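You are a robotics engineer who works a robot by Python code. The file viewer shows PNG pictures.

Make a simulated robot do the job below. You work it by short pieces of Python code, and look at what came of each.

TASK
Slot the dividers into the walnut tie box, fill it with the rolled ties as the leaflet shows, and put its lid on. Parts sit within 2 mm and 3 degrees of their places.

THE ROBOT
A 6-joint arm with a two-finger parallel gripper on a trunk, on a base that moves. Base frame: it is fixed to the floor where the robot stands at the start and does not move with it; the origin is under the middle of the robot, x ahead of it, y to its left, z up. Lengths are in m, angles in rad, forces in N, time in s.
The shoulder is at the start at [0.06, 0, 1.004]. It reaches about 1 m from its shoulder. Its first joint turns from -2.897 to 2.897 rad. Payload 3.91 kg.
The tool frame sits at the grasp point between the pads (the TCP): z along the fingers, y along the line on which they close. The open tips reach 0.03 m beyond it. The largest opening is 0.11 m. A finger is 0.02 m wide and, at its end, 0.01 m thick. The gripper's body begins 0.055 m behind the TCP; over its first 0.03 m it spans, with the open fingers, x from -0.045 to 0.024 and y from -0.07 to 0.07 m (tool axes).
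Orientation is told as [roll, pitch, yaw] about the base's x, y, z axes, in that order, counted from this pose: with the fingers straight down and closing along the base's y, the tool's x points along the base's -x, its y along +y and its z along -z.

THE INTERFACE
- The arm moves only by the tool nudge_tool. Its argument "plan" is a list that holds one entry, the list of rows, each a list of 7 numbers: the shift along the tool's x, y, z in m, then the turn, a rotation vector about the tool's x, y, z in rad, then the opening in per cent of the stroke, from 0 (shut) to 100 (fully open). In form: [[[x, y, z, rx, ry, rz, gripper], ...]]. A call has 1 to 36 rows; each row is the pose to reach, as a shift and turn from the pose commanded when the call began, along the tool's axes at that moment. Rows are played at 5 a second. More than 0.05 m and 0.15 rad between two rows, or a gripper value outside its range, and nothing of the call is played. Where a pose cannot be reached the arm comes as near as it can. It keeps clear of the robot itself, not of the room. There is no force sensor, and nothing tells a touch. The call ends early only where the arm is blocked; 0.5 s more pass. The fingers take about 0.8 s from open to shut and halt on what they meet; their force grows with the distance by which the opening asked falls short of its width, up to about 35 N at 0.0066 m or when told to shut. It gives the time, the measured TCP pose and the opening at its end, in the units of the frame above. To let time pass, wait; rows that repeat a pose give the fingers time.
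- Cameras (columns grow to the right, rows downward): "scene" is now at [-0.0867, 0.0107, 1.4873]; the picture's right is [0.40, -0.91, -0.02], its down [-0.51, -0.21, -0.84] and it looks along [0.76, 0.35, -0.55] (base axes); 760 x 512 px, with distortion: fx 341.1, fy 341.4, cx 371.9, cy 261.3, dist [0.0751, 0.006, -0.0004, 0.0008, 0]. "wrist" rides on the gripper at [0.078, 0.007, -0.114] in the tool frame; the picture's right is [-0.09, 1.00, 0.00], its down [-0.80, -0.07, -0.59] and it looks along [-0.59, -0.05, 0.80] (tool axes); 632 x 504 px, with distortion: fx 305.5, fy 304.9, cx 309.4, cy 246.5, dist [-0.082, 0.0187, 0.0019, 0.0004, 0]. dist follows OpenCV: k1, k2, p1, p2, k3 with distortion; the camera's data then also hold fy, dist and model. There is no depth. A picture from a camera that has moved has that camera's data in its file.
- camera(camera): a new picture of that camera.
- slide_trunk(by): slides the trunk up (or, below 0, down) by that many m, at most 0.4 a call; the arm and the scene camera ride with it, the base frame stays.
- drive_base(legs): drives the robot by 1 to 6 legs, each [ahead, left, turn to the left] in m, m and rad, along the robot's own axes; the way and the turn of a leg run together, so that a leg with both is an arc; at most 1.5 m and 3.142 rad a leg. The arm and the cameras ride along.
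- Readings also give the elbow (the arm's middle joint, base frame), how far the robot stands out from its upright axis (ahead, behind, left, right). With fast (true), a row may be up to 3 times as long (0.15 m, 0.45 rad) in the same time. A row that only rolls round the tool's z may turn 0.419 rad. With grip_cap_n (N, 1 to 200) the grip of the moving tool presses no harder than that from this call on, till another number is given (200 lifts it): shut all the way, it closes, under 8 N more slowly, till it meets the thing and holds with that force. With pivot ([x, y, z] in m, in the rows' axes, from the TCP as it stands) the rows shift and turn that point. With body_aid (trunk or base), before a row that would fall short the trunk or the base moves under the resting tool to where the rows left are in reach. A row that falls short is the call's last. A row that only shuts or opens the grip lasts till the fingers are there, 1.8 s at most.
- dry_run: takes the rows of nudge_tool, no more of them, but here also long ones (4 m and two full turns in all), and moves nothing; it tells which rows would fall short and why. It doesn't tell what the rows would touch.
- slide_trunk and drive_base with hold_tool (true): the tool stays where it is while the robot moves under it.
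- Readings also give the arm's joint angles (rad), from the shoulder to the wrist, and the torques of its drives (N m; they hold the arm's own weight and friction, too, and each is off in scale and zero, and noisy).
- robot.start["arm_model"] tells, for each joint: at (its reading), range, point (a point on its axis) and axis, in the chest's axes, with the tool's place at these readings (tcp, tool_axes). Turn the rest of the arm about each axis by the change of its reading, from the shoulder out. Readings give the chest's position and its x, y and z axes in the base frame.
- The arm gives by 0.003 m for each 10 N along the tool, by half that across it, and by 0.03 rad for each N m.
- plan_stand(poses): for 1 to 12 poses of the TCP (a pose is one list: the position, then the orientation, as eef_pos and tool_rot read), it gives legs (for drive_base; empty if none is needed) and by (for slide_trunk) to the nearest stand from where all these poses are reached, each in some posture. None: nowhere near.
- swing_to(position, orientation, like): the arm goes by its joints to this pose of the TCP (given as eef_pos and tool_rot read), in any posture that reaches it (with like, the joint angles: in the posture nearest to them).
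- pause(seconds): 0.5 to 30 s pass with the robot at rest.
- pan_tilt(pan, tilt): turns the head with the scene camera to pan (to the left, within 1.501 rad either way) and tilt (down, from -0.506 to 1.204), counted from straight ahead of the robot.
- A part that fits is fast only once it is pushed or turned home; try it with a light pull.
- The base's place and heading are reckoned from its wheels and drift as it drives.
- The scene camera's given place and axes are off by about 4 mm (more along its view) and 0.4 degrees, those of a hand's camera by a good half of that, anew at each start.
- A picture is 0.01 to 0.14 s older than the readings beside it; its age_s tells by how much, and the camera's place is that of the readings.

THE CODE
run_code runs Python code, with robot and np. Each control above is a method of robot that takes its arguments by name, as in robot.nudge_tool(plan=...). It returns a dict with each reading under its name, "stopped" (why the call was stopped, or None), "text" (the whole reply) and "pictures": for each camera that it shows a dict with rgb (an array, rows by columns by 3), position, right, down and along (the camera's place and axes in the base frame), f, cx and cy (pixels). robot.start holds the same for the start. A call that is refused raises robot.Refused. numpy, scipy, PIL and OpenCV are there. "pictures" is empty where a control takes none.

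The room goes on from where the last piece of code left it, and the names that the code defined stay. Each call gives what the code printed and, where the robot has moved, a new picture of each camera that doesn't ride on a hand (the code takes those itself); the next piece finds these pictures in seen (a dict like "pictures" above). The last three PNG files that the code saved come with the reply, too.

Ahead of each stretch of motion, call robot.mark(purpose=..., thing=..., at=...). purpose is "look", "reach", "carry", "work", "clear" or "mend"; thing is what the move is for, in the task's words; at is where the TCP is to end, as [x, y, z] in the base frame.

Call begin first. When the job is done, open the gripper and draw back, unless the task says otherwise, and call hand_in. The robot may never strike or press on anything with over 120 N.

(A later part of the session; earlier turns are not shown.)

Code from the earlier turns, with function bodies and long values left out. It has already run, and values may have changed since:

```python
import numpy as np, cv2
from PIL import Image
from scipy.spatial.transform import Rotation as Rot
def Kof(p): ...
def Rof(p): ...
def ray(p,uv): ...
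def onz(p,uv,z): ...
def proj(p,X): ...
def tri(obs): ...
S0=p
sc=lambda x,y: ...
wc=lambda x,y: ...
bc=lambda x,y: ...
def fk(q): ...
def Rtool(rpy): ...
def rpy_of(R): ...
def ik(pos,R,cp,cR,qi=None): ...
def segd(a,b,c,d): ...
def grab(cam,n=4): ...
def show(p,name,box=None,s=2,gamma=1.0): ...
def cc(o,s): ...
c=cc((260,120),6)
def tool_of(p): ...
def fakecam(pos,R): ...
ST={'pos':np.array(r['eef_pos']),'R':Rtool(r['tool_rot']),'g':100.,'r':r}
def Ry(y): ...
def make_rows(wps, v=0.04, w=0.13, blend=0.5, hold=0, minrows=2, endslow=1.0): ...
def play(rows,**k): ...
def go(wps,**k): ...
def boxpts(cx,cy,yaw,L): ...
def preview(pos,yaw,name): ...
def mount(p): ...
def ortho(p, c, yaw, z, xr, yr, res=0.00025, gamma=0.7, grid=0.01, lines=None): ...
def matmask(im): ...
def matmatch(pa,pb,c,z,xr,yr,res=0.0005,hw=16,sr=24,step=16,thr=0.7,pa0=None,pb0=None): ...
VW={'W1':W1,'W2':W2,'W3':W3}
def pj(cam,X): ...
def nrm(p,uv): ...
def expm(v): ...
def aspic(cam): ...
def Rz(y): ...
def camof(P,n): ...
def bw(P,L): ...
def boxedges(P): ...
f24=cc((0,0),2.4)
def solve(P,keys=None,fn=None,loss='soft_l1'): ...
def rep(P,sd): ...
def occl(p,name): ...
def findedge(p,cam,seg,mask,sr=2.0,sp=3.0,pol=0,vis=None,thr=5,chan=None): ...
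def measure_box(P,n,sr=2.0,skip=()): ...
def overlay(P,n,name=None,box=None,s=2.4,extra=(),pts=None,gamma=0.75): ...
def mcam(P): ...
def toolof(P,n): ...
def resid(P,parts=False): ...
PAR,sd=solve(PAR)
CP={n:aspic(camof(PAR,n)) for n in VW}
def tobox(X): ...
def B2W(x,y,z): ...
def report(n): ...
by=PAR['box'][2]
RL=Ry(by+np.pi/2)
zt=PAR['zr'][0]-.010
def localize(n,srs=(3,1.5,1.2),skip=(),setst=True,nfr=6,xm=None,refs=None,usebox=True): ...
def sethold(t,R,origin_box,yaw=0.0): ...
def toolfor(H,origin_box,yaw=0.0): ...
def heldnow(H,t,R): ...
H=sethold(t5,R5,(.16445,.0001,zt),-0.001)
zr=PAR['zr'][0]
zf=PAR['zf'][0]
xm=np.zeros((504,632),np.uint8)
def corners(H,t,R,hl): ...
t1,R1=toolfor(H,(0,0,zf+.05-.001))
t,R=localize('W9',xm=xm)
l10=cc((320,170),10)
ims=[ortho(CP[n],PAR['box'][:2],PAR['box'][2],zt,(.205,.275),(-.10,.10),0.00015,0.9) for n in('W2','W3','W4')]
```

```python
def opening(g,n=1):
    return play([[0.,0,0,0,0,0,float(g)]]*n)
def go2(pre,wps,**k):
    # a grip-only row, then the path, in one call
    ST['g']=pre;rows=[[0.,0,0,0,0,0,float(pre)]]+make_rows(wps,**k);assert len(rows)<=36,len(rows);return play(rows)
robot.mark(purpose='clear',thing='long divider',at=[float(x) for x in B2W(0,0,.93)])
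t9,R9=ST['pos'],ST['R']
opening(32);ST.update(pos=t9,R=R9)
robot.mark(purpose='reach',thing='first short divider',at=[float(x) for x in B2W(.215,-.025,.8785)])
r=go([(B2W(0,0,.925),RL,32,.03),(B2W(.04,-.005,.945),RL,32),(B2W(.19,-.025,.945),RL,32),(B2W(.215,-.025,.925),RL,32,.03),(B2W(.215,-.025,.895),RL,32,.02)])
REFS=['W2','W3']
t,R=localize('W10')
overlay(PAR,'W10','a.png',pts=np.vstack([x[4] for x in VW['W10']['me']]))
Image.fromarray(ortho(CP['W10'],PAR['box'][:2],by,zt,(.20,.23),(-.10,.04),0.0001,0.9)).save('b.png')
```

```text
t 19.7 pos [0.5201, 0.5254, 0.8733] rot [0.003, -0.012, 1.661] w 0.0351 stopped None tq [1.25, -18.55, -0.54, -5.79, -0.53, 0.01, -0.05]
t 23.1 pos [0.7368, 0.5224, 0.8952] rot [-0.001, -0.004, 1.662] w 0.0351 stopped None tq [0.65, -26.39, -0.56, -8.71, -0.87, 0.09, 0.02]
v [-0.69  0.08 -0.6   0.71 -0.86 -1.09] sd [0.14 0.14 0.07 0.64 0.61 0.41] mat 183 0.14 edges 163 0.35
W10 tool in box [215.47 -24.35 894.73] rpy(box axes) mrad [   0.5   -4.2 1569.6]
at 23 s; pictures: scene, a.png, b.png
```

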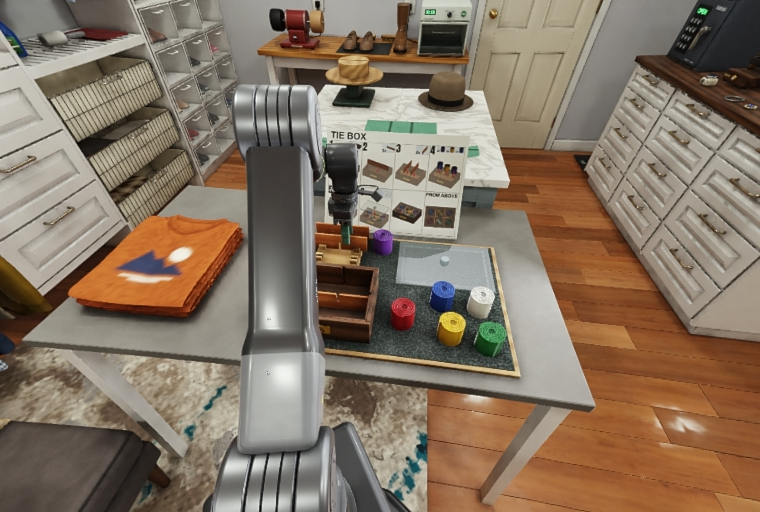

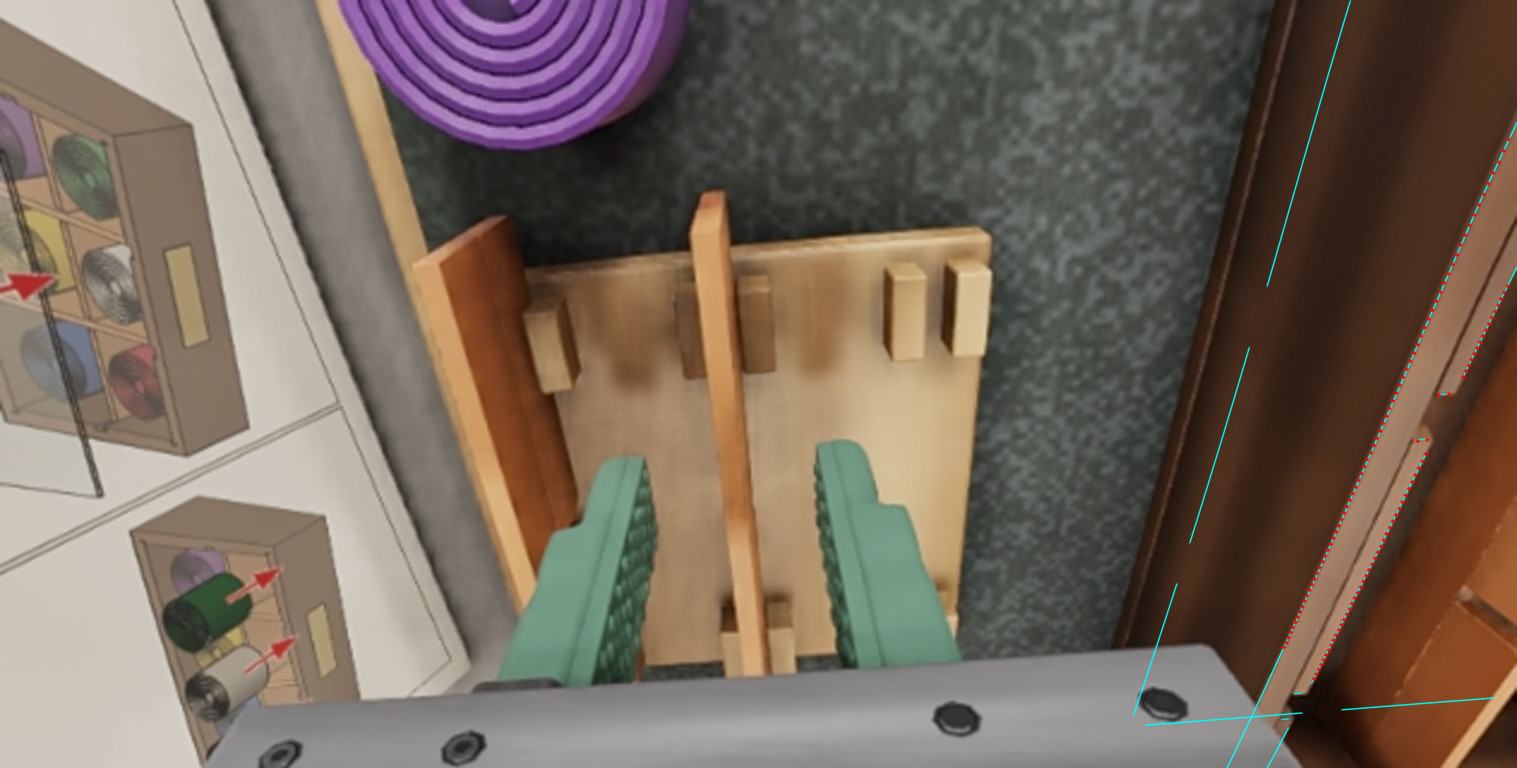

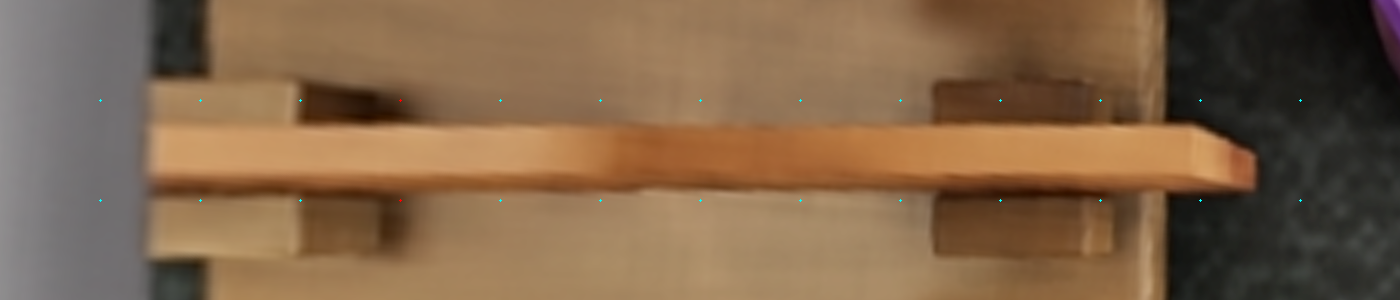

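```python
def descend_grip(pos,R,gpre,v=.015,gend=0.,**k):
    rows=make_rows([(pos,R,gpre,v)],minrows=3);rows+=[rows[-1][:6]+[float(gend)]]
    return play(rows,**k)
r=descend_grip(B2W(.2149,-.025,.8785),Ry(by+np.pi/2),22)
t,R=localize('W11')
overlay(PAR,'W11','a.png',pts=np.vstack([x[4] for x in VW['W11']['me']]))
Image.fromarray(ortho(CP['W11'],PAR['box'][:2],by,zt,(.20,.23),(-.10,.04),0.0001,0.9)).save('b.png')
```

```text
t 24.5 pos [0.7372, 0.521, 0.8781] rot [-0.005, -0.01, 1.666] w 0.0041 stopped None tq [1.19, -26.83, -0.59, -7.82, -0.75, 0.02, -0.08]
v [-1.01  0.09 -1.09 -0.2  -1.26  0.76] sd [0.14 0.14 0.08 0.69 0.67 0.4 ] mat 183 0.15 edges 125 0.38
W11 tool in box [214.08 -25.86 878.26] rpy(box axes) mrad [  -3.9   -7.9 1574.4]
at 25 s; pictures: scene, a.png, b.png
```

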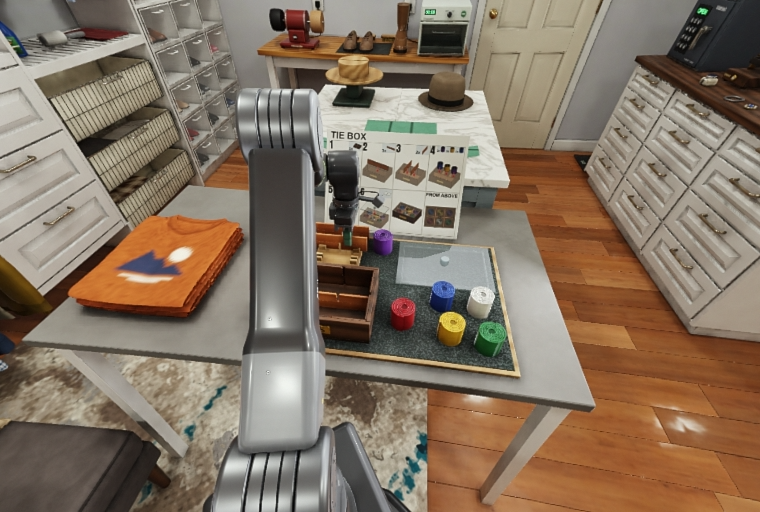

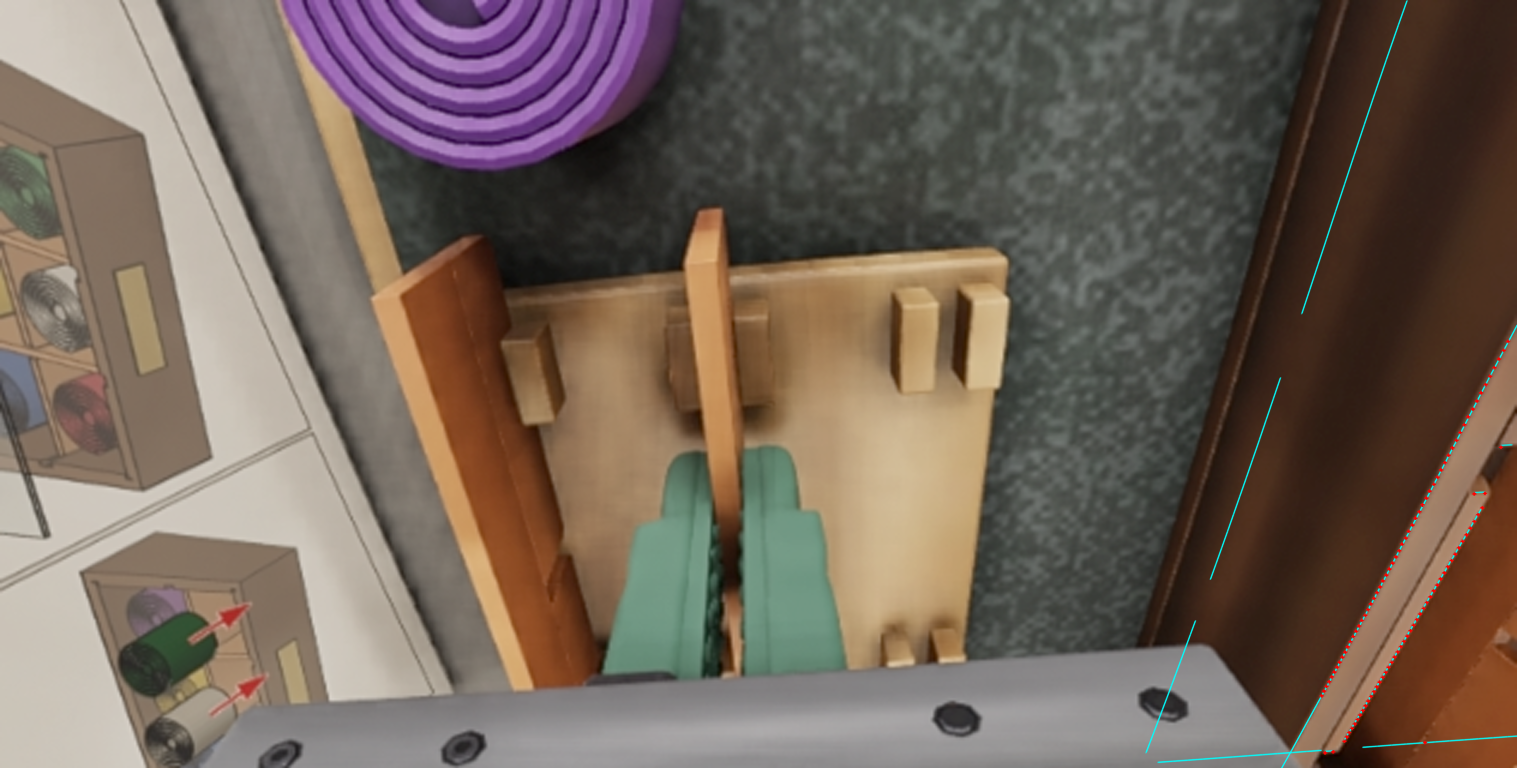

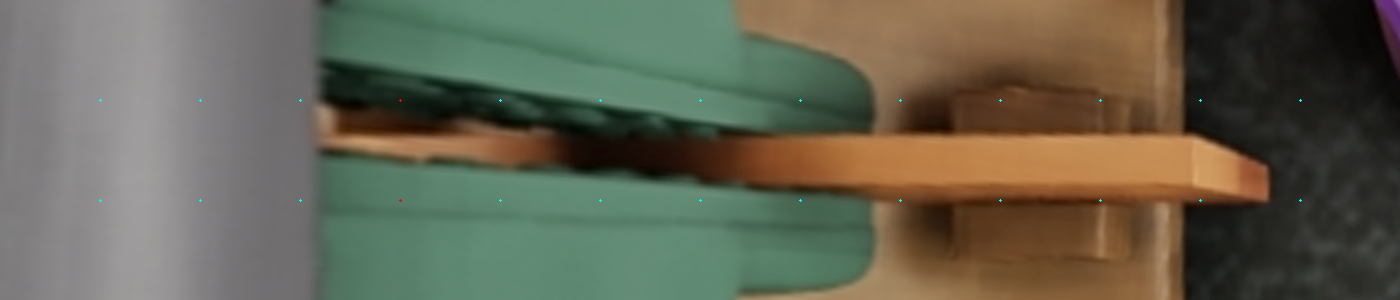

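```python
t11,R11=t,R
H=sethold(t,R,(.2141,.0002,zt),0.002);print(H)
def level_lean(H):
    # the pads set the lean and the heading of a flat part; the pitch in the pad plane stays as gripped
    o,M=H;ph=M[2,1];sx=np.sign(M[0,1])
    ey=np.array([sx*np.sqrt(1-ph*ph),0,ph]);ex=np.array([0,np.sign(M[1,0]),0.]);return o,np.array([ex,ey,np.cross(ex,ey)]).T
H=level_lean(H);print(H)
pit=.0395
t1,R1=toolfor(H,(0,pit,zr+.05+.007),-np.pi/2);print(tobox(t1),rpy_of(R1))
robot.mark(purpose='carry',thing='first short divider',at=[float(x) for x in toolfor(H,(0,pit,zf+.05),-np.pi/2)[0]])
r=go([(t+[0,0,.045],R,0,.025),(B2W(.205,-.022,.962),R,0,.035),(t1+[0,0,.022],R1,0),(t1,R1,0,.02)],hold=1,w=0.14)
REFS=['W1','W2','W3']
xm=np.zeros((504,632),np.uint8);xm[80:,275:322]=1
t,R=localize('W12',xm=xm);
overlay(PAR,'W12','a.png',pts=np.vstack([x[4] for x in VW['W12']['me']]))
Image.fromarray(np.hstack([cv2.resize(VW[n]['rgb'][80:200,270:330],None,fx=8,fy=8,interpolation=cv2.INTER_CUBIC) for n in('W11','W12')])).save('b.png')
```

```text
(array([-0.026 , -0.0001,  0.0051]), array([[ 0.0016, -1.    , -0.0079],
       [-1.    , -0.0016, -0.0039],
       [ 0.0039,  0.0079, -1.    ]]))
(array([-0.026 , -0.0001,  0.0051]), array([[ 0.    , -1.    , -0.0079],
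       [-1.    ,  0.    , -0.    ],
       [ 0.    ,  0.0079, -1.    ]]))
[-0.0261  0.0396  0.9453] [ 0.     -0.0079  0.0907]
t 29.3 pos [0.4916, 0.5644, 0.9452] rot [-0.009, -0.007, 0.092] w 0.0041 stopped None tq [0.57, -15.48, -0.52, -7.18, -0.74, 0.02, 0.01]
v [-0.66 -0.64 -0.46  2.29  0.74  2.27] sd [0.1  0.16 0.08 0.62 0.59 0.2 ] mat 39 0.11 edges 555 0.64
W12 tool in box [-26.26  40.45 945.59] rpy(box axes) mrad [-5.7 -6.6  3. ]
at 29 s; pictures: scene, a.png, b.png
```

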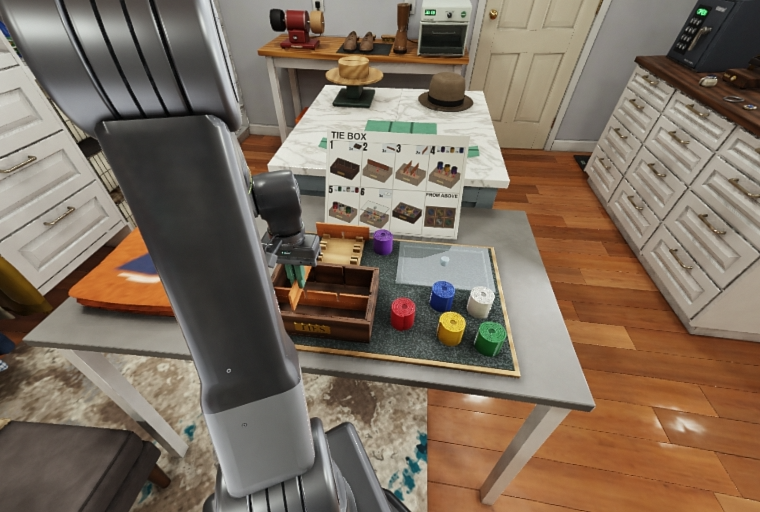

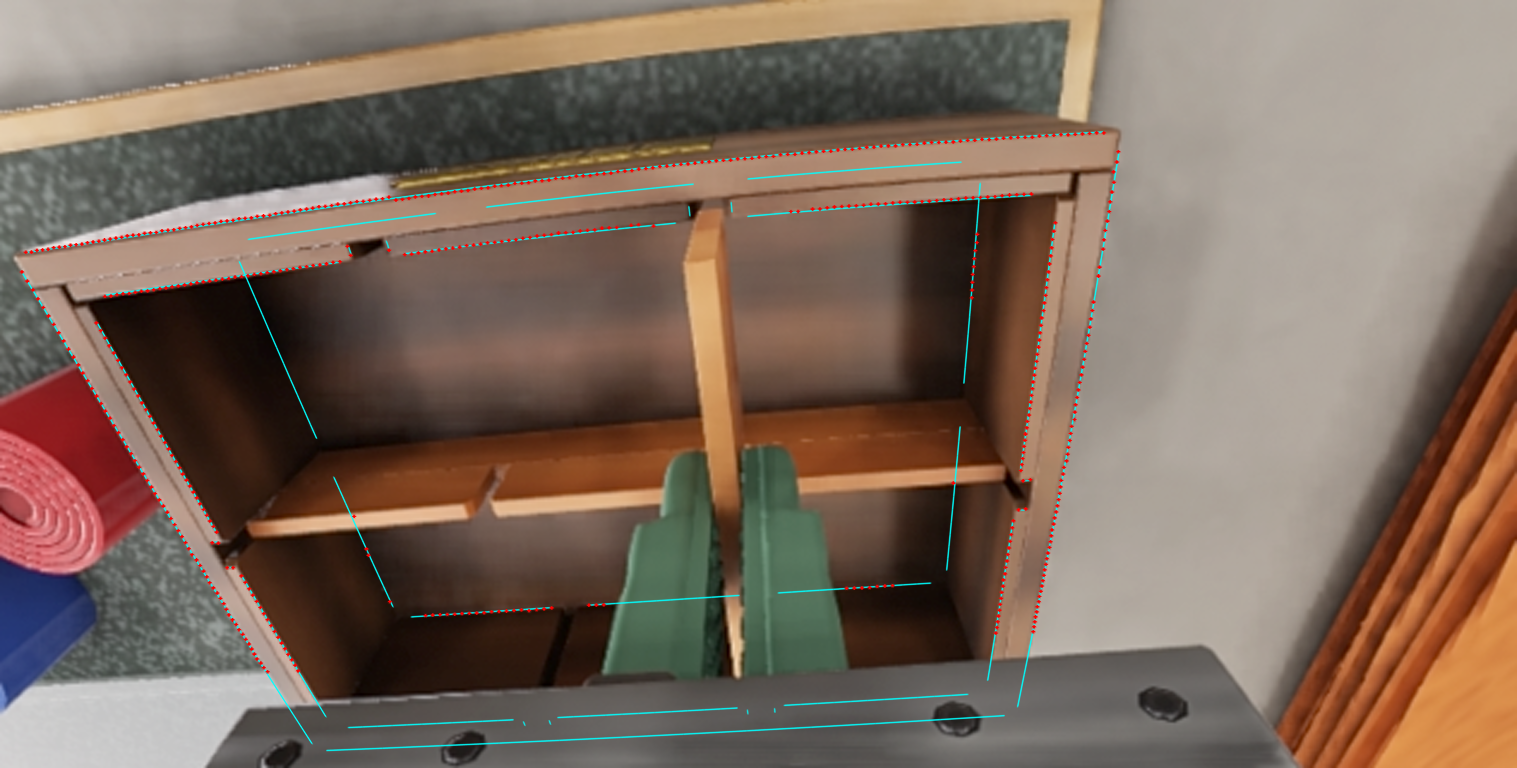

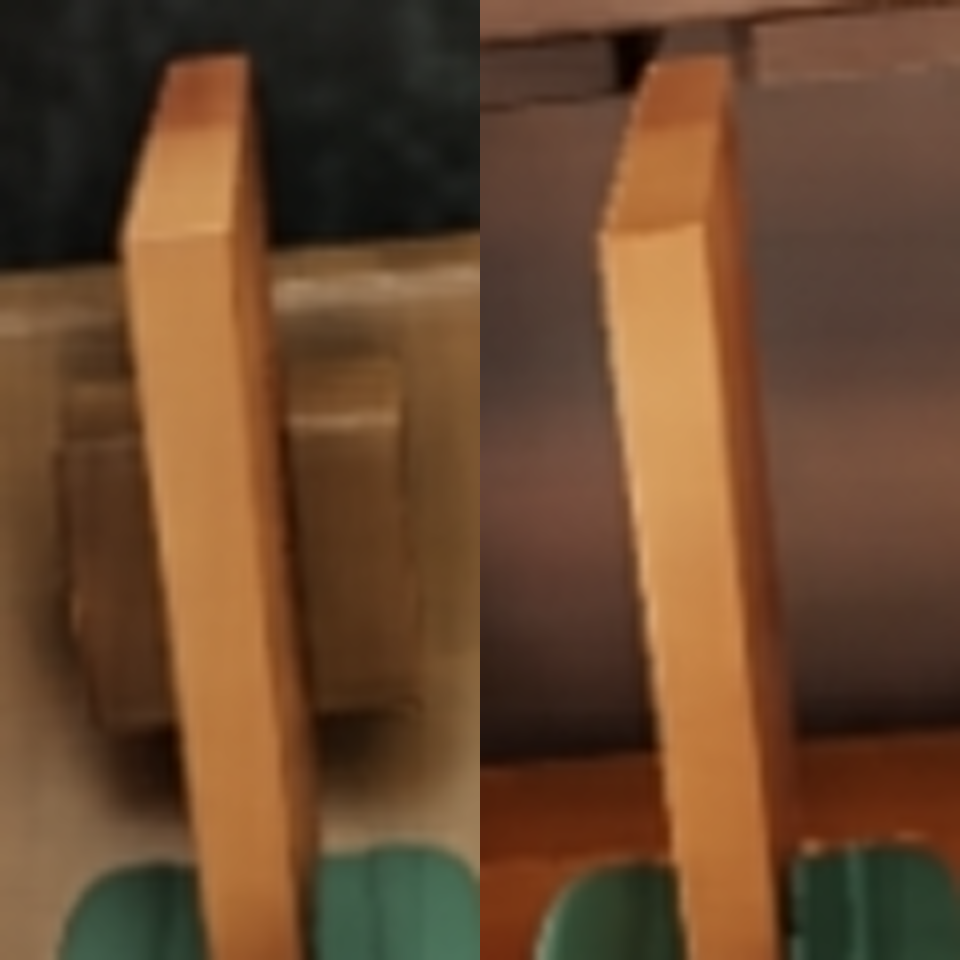

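```python
t,R=localize('W12',xm=xm,skip=('fy',));heldnow(H,t,R);corners(H,t,R,.0795)
Image.fromarray(np.vstack([ortho(CP['W12'],PAR['box'][:2],by,zf+.05,(-.015,.015),(-.13,.13),0.0002,0.9),ortho(CP['W12'],PAR['box'][:2],by,zr,(-.1,-.06),(-.13,.13),0.0002,0.7)])).save('a.png')
def heldsegs(H,t,R,hl):
    c_=lambda x,y,z:t+R@(H[0]+H[1]@np.array([x,y,z]))
    S=[]
    for x in(-.0025,.0025): S+=[(c_(x,-hl,0),c_(x,hl,0)),(c_(x,-hl,0),c_(x,-hl,-.05))]
    return S+[(c_(-.0025,-hl,z),c_(.0025,-hl,z)) for z in(0,-.05)]
overlay(PAR,'W12','b.png',box=(250,60,350,200),s=8,extra=heldsegs(H,t,R,.0795))
```

```text
v [-0.66 -0.64 -0.46  2.29  0.75  2.27] sd [0.1  0.16 0.08 0.62 0.59 0.2 ] mat 39 0.11 edges 541 0.65
W12 tool in box [-26.26  40.45 945.6 ] rpy(box axes) mrad [-5.6 -6.6  3. ]
held in box [ -0.21  40.4  940.7 ] rpy mrad [   -1.3    -5.6 -1567.8]
bottom ends (z over rim) [[-79.77, 39.88, 7.41], [79.23, 40.36, 7.2]]
at 29 s; pictures: a.png, b.png
```

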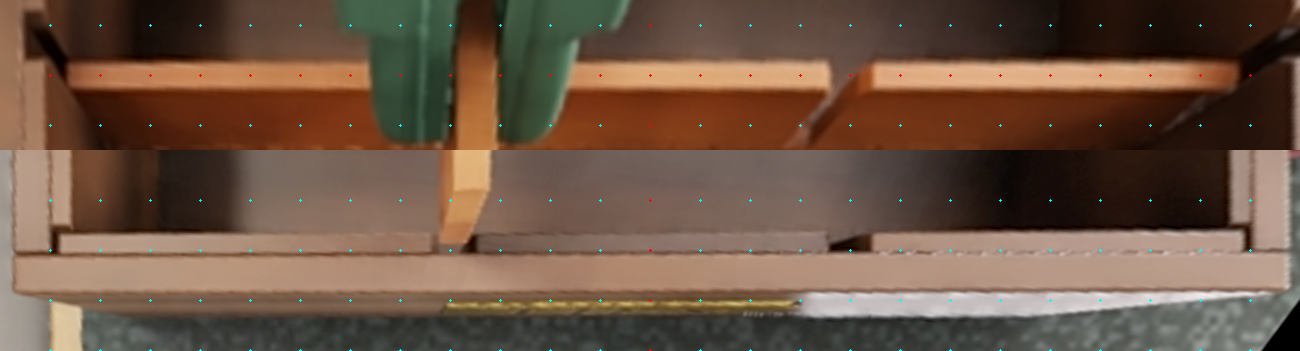

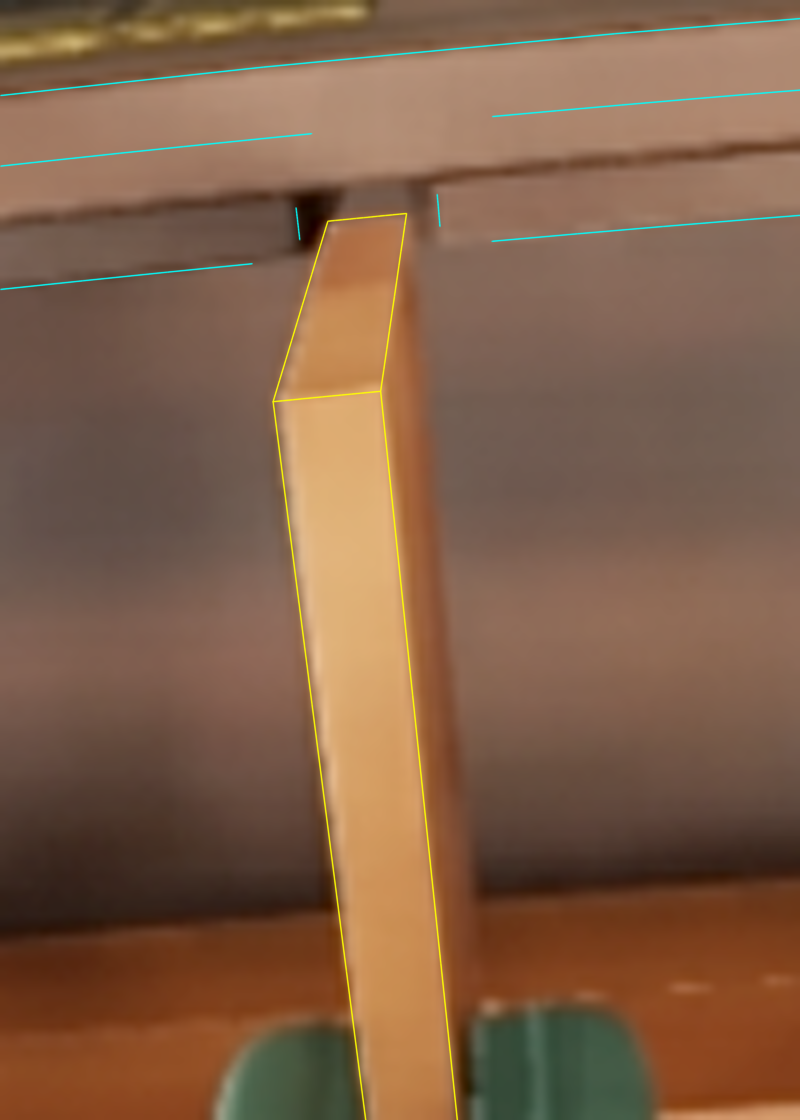

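```python
def halfrot(R,R1,k=0.5): return R@expm(k*Rot.from_matrix(R.T@R1).as_rotvec())
def posfor(H,R,ob,dz=-.05):
    # TCP so that the part's point dz below its origin is at ob (box frame), with hand orientation R
    return B2W(*ob)-R@(H[0]+H[1]@np.array([0,0,dz]))
Rn=halfrot(R,R1)
r=go([(posfor(H,Rn,(0,pit,zr+.003)),Rn,0,.005),(posfor(H,Rn,(0,pit,zr-.009)),Rn,0,.007)])
t,R=localize('W13',xm=xm);heldnow(H,t,R);corners(H,t,R,.0795)
overlay(PAR,'W13','b.png',box=(220,60,380,240),s=6,extra=heldsegs(H,t,R,.0795))
```

```text
t 30.6 pos [0.4934, 0.564, 0.9297] rot [-0.007, -0.008, 0.092] w 0.0041 stopped None tq [0.41, -15.45, -0.54, -6.29, -0.71, -0.05, 0.04]
v [-1.2  -0.66 -0.54  0.7   0.16  0.47] sd [0.09 0.15 0.07 0.59 0.6  0.2 ] mat 29 0.1 edges 551 0.7
W13 tool in box [-25.44  39.66 929.6 ] rpy(box axes) mrad [-4.9 -7.7  3.2]
held in box [  0.61  39.62 924.74] rpy mrad [   -0.2    -4.9 -1567.6]
bottom ends (z over rim) [[-78.9, 39.13, -8.65], [80.1, 39.63, -8.67]]
at 31 s; pictures: scene, b.png
```

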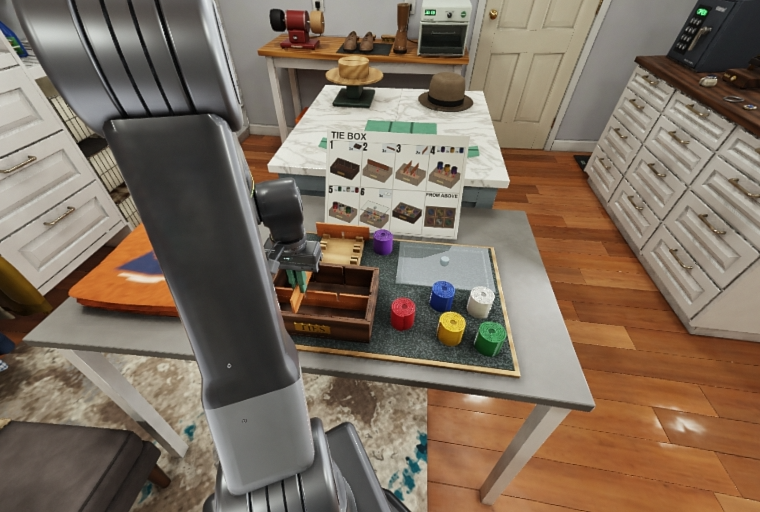

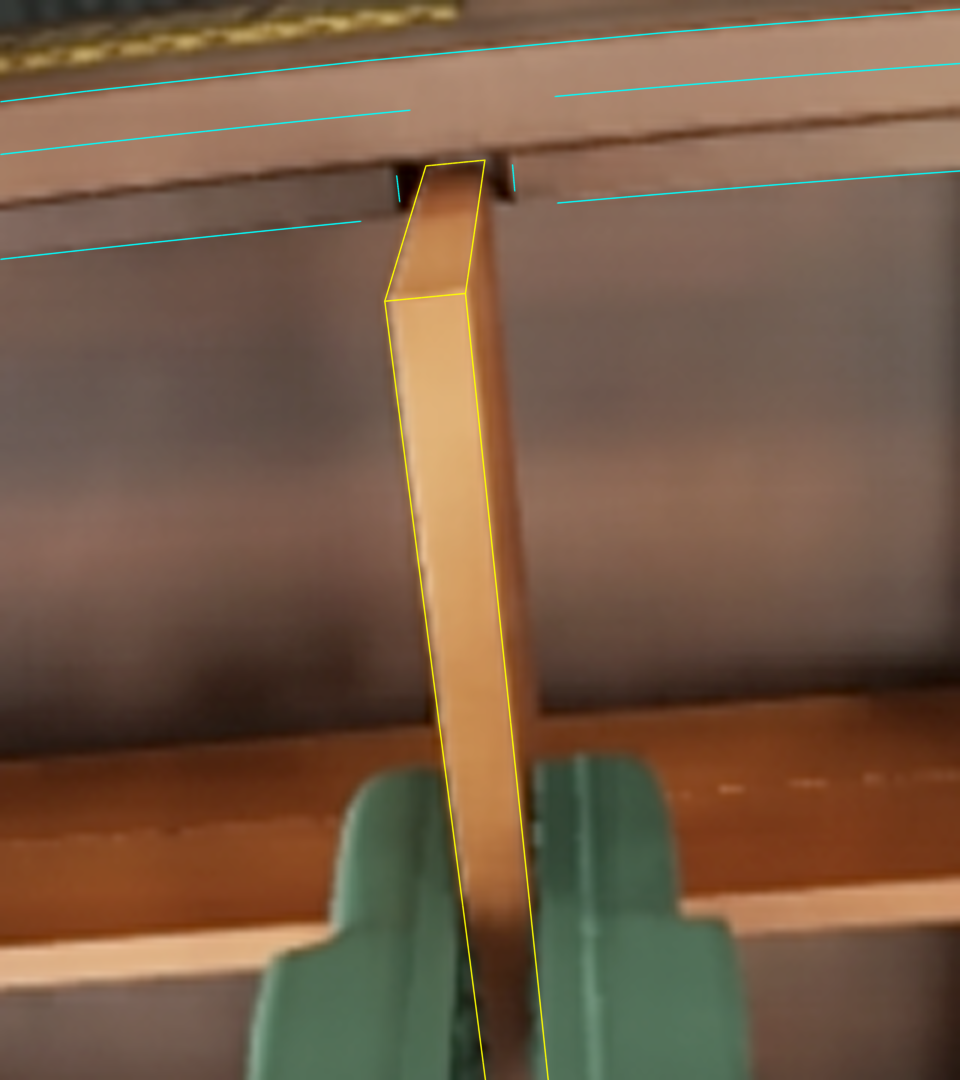

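```python
Rn=halfrot(R,R1)
r=go([(posfor(H,Rn,(0,pit-.0002,zf+.03)),Rn,0,.015),(posfor(H,Rn,(0,pit-.0002,zf-.001)),Rn,0,.008)],hold=1)
t,R=localize('W14',xm=xm);heldnow(H,t,R);corners(H,t,R,.0795)
overlay(PAR,'W14','a.png',extra=heldsegs(H,t,R,.0795))
```

```text
t 32.5 pos [0.493, 0.5649, 0.8744] rot [-0.001, -0.011, 0.093] w 0.0041 stopped None tq [0.71, -16.92, -0.61, -4.74, -0.43, 0.08, -0.09]
v [-0.6  -0.07 -0.39  3.48 -0.05  0.89] sd [0.09 0.22 0.11 0.98 0.92 0.27] mat 0 None edges 450 0.83
W14 tool in box [-25.63  39.48 874.35] rpy(box axes) mrad [ 5.2 -9.9  3.6]
held in box [  0.44  39.5  869.54] rpy mrad [    2.      5.2 -1567.1]
bottom ends (z over rim) [[-78.96, 39.47, -64.02], [80.04, 40.05, -63.7]]
at 33 s; pictures: scene, a.png
```

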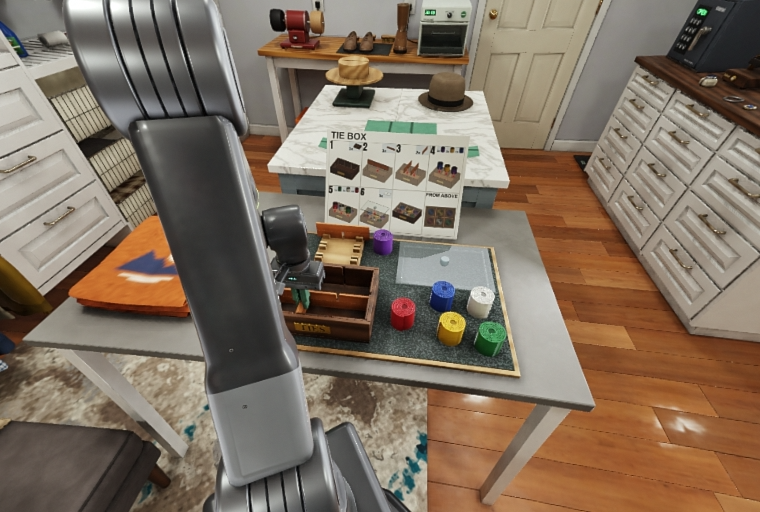

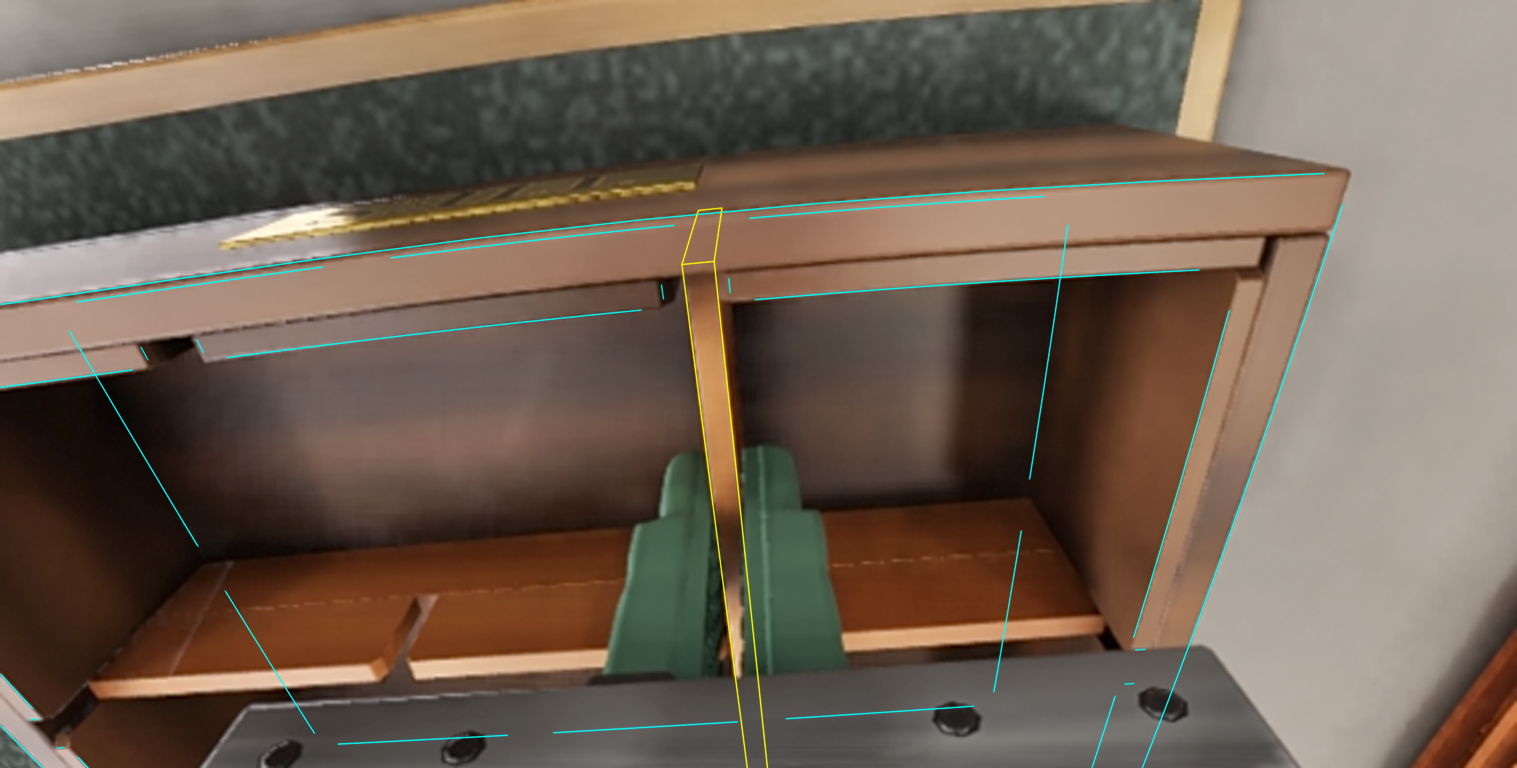

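```python
def release(g,thing,up):
    t_,R_=ST['pos'].copy(),ST['R'].copy()
    robot.mark(purpose='clear',thing=thing,at=[float(x) for x in t_+[0,0,up]])
    opening(g);ST.update(pos=t_,R=R_);return t_,R_
t,R=release(32,'first short divider',0.05)
robot.mark(purpose='reach',thing='second short divider',at=[float(x) for x in B2W(.265,-.025,.8785)])
r=go([(t+[0,0,.05],R,32,.03),(B2W(.01,.03,.948),Ry(by+.15),32),(B2W(.24,-.022,.945),RL,32),(B2W(.265,-.025,.925),RL,32,.03),(B2W(.265,-.025,.895),RL,32,.02)],w=0.14)
REFS=['W2','W3','W10']
t,R=localize('W15')
overlay(PAR,'W15','a.png')
Image.fromarray(ortho(CP['W15'],PAR['box'][:2],by,zt,(.25,.28),(-.10,.04),0.0001,0.9)).save('b.png')
```

```text
t 33.3 pos [0.4912, 0.5635, 0.8729] rot [-0.001, -0.009, 0.093] w 0.0352 stopped None tq [0.96, -17.11, -0.57, -5.49, -0.52, 0.14, -0.07]
t 38.0 pos [0.7858, 0.525, 0.8936] rot [0.004, 0.004, 1.655] w 0.0352 stopped None tq [0.92, -29.26, -0.53, -9.06, -0.88, 0.12, -0.02]
v [-0.62 -0.4  -0.59  1.19  0.19 -1.59] sd [0.14 0.14 0.15 0.57 0.69 0.36] mat 318 0.12 edges 131 0.33
W15 tool in box [264.55 -26.38 894.22] rpy(box axes) mrad [   5.2    5.9 1565.4]
at 38 s; pictures: scene, a.png, b.png
```

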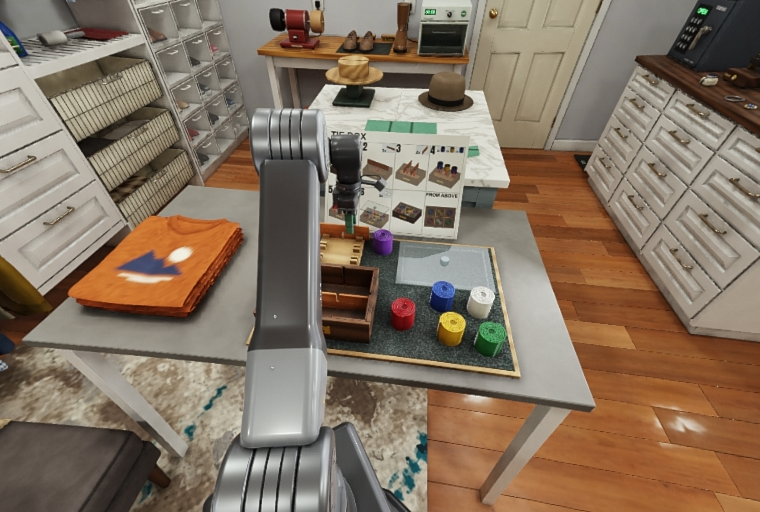

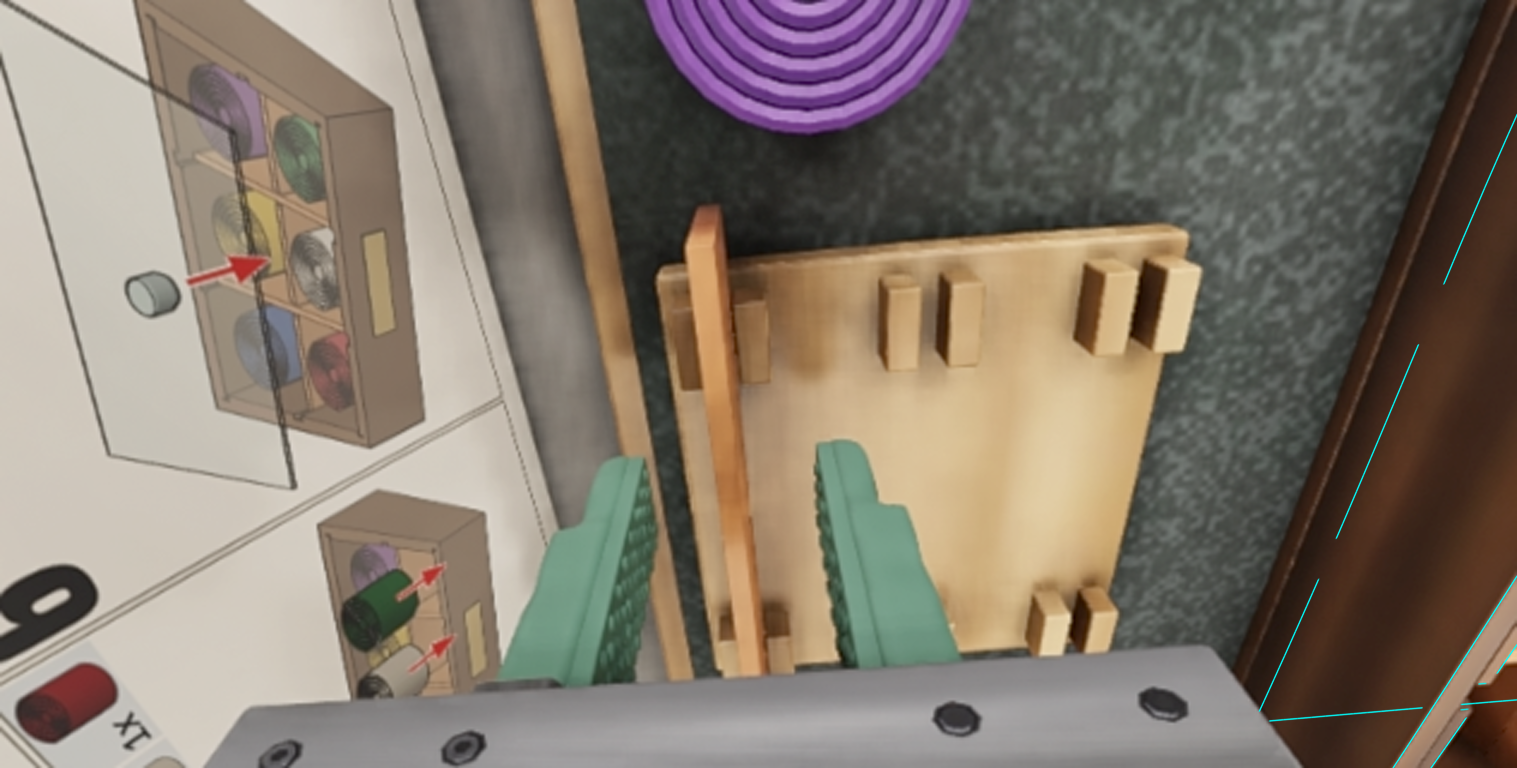

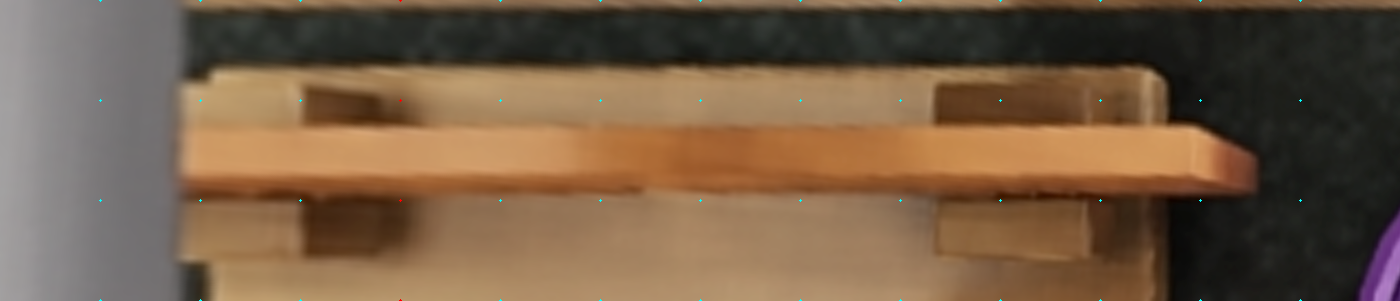

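```python
r=descend_grip(B2W(.2649,-.0255,.8785),halfrot(R,RL,0.7),22)
t,R=localize('W16')
Image.fromarray(ortho(CP['W16'],PAR['box'][:2],by,zt,(.25,.28),(-.10,.04),0.0001,0.9)).save('b.png')
```

```text
t 39.8 pos [0.788, 0.5261, 0.8774] rot [-0.002, 0.005, 1.656] w 0.0047 stopped None tq [0.88, -29.65, -0.51, -9.24, -0.87, 0.02, 0.0]
v [-1.3  -0.03 -0.87 -1.69 -0.41 -0.42] sd [0.14 0.13 0.16 0.55 0.79 0.38] mat 280 0.15 edges 98 0.26
W16 tool in box [265.31 -24.98 877.22] rpy(box axes) mrad [   0.2    3.8 1565.8]
at 40 s; pictures: scene, b.png
```

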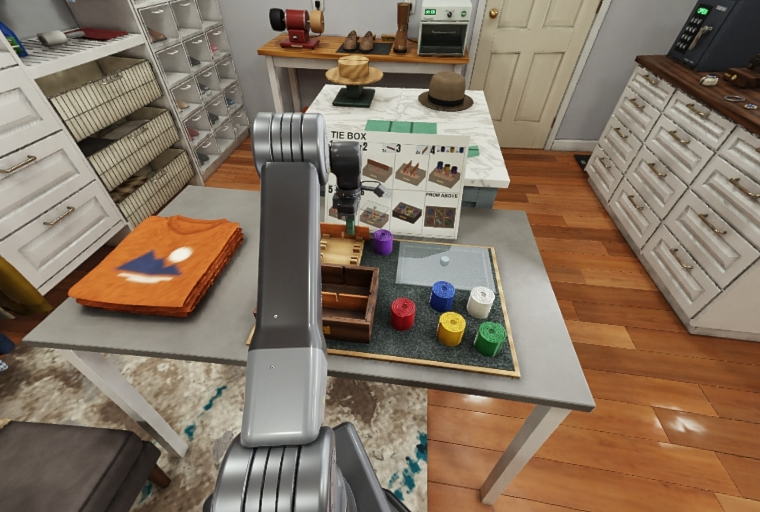

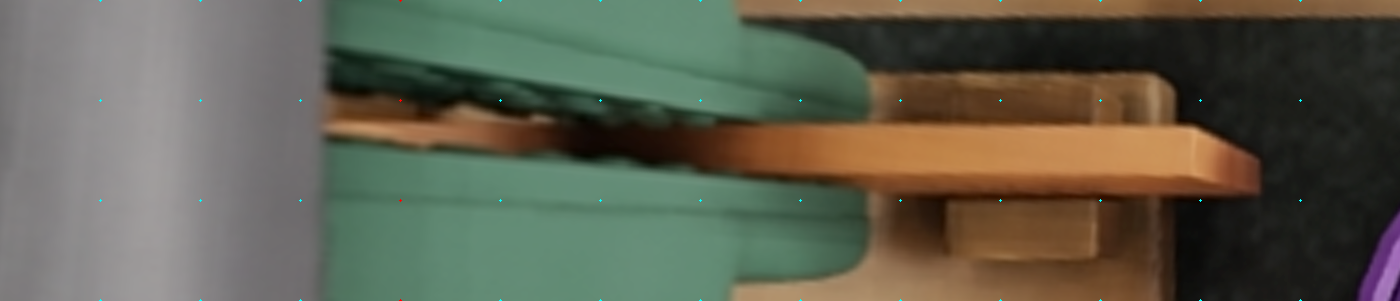

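```python
H=level_lean(sethold(t,R,(.2652,.0002,zt),-0.004));H=(np.array([H[0][0],0.0001,H[0][2]]),H[1]);print(H)
t1,R1=toolfor(H,(0,-pit,zr+.05+.007),-np.pi/2)
robot.mark(purpose='carry',thing='second short divider',at=[float(x) for x in toolfor(H,(0,-pit,zf+.05),-np.pi/2)[0]])
r=go([(t+[0,0,.04],R,0,.025),(B2W(.225,-.027,.96),Ry(by+1.45),0,.035),(t1+[0,0,.022],R1,0),(t1,R1,0,.02)],hold=1,w=0.14)
REFS=['W1','W2','W3','W12']
t,R=localize('W17',xm=xm,skip=('fy',));heldnow(H,t,R);corners(H,t,R,.0795)
overlay(PAR,'W17','a.png',extra=heldsegs(H,t,R,.0795))
overlay(PAR,'W17','b.png',box=(250,60,350,200),s=8,extra=heldsegs(H,t,R,.0795))
```

```text
(array([-0.0252,  0.0001,  0.0037]), array([[ 0.    , -1.    ,  0.0038],
       [-1.    ,  0.    ,  0.    ],
       [ 0.    , -0.0038, -1.    ]]))
t 44.4 pos [0.5008, 0.4847, 0.9442] rot [-0.002, -0.001, 0.095] w 0.0047 stopped None tq [1.01, -14.85, -0.5, -6.46, -0.7, -0.03, -0.03]
v [-3.11 -0.18 -0.19  1.87 -0.58  2.59] sd [0.09 0.12 0.07 0.42 0.5  0.17] mat 143 0.24 edges 544 0.69
W17 tool in box [-25.47 -40.35 943.81] rpy(box axes) mrad [ 2.1 -1.6  5.8]
held in box [ -0.27 -40.1  940.12] rpy mrad [    5.4     2.1 -1565. ]
bottom ends (z over rim) [[-79.5, -40.45, 6.29], [79.5, -39.54, 7.15]]
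at 44 s; pictures: scene, a.png, b.png
```

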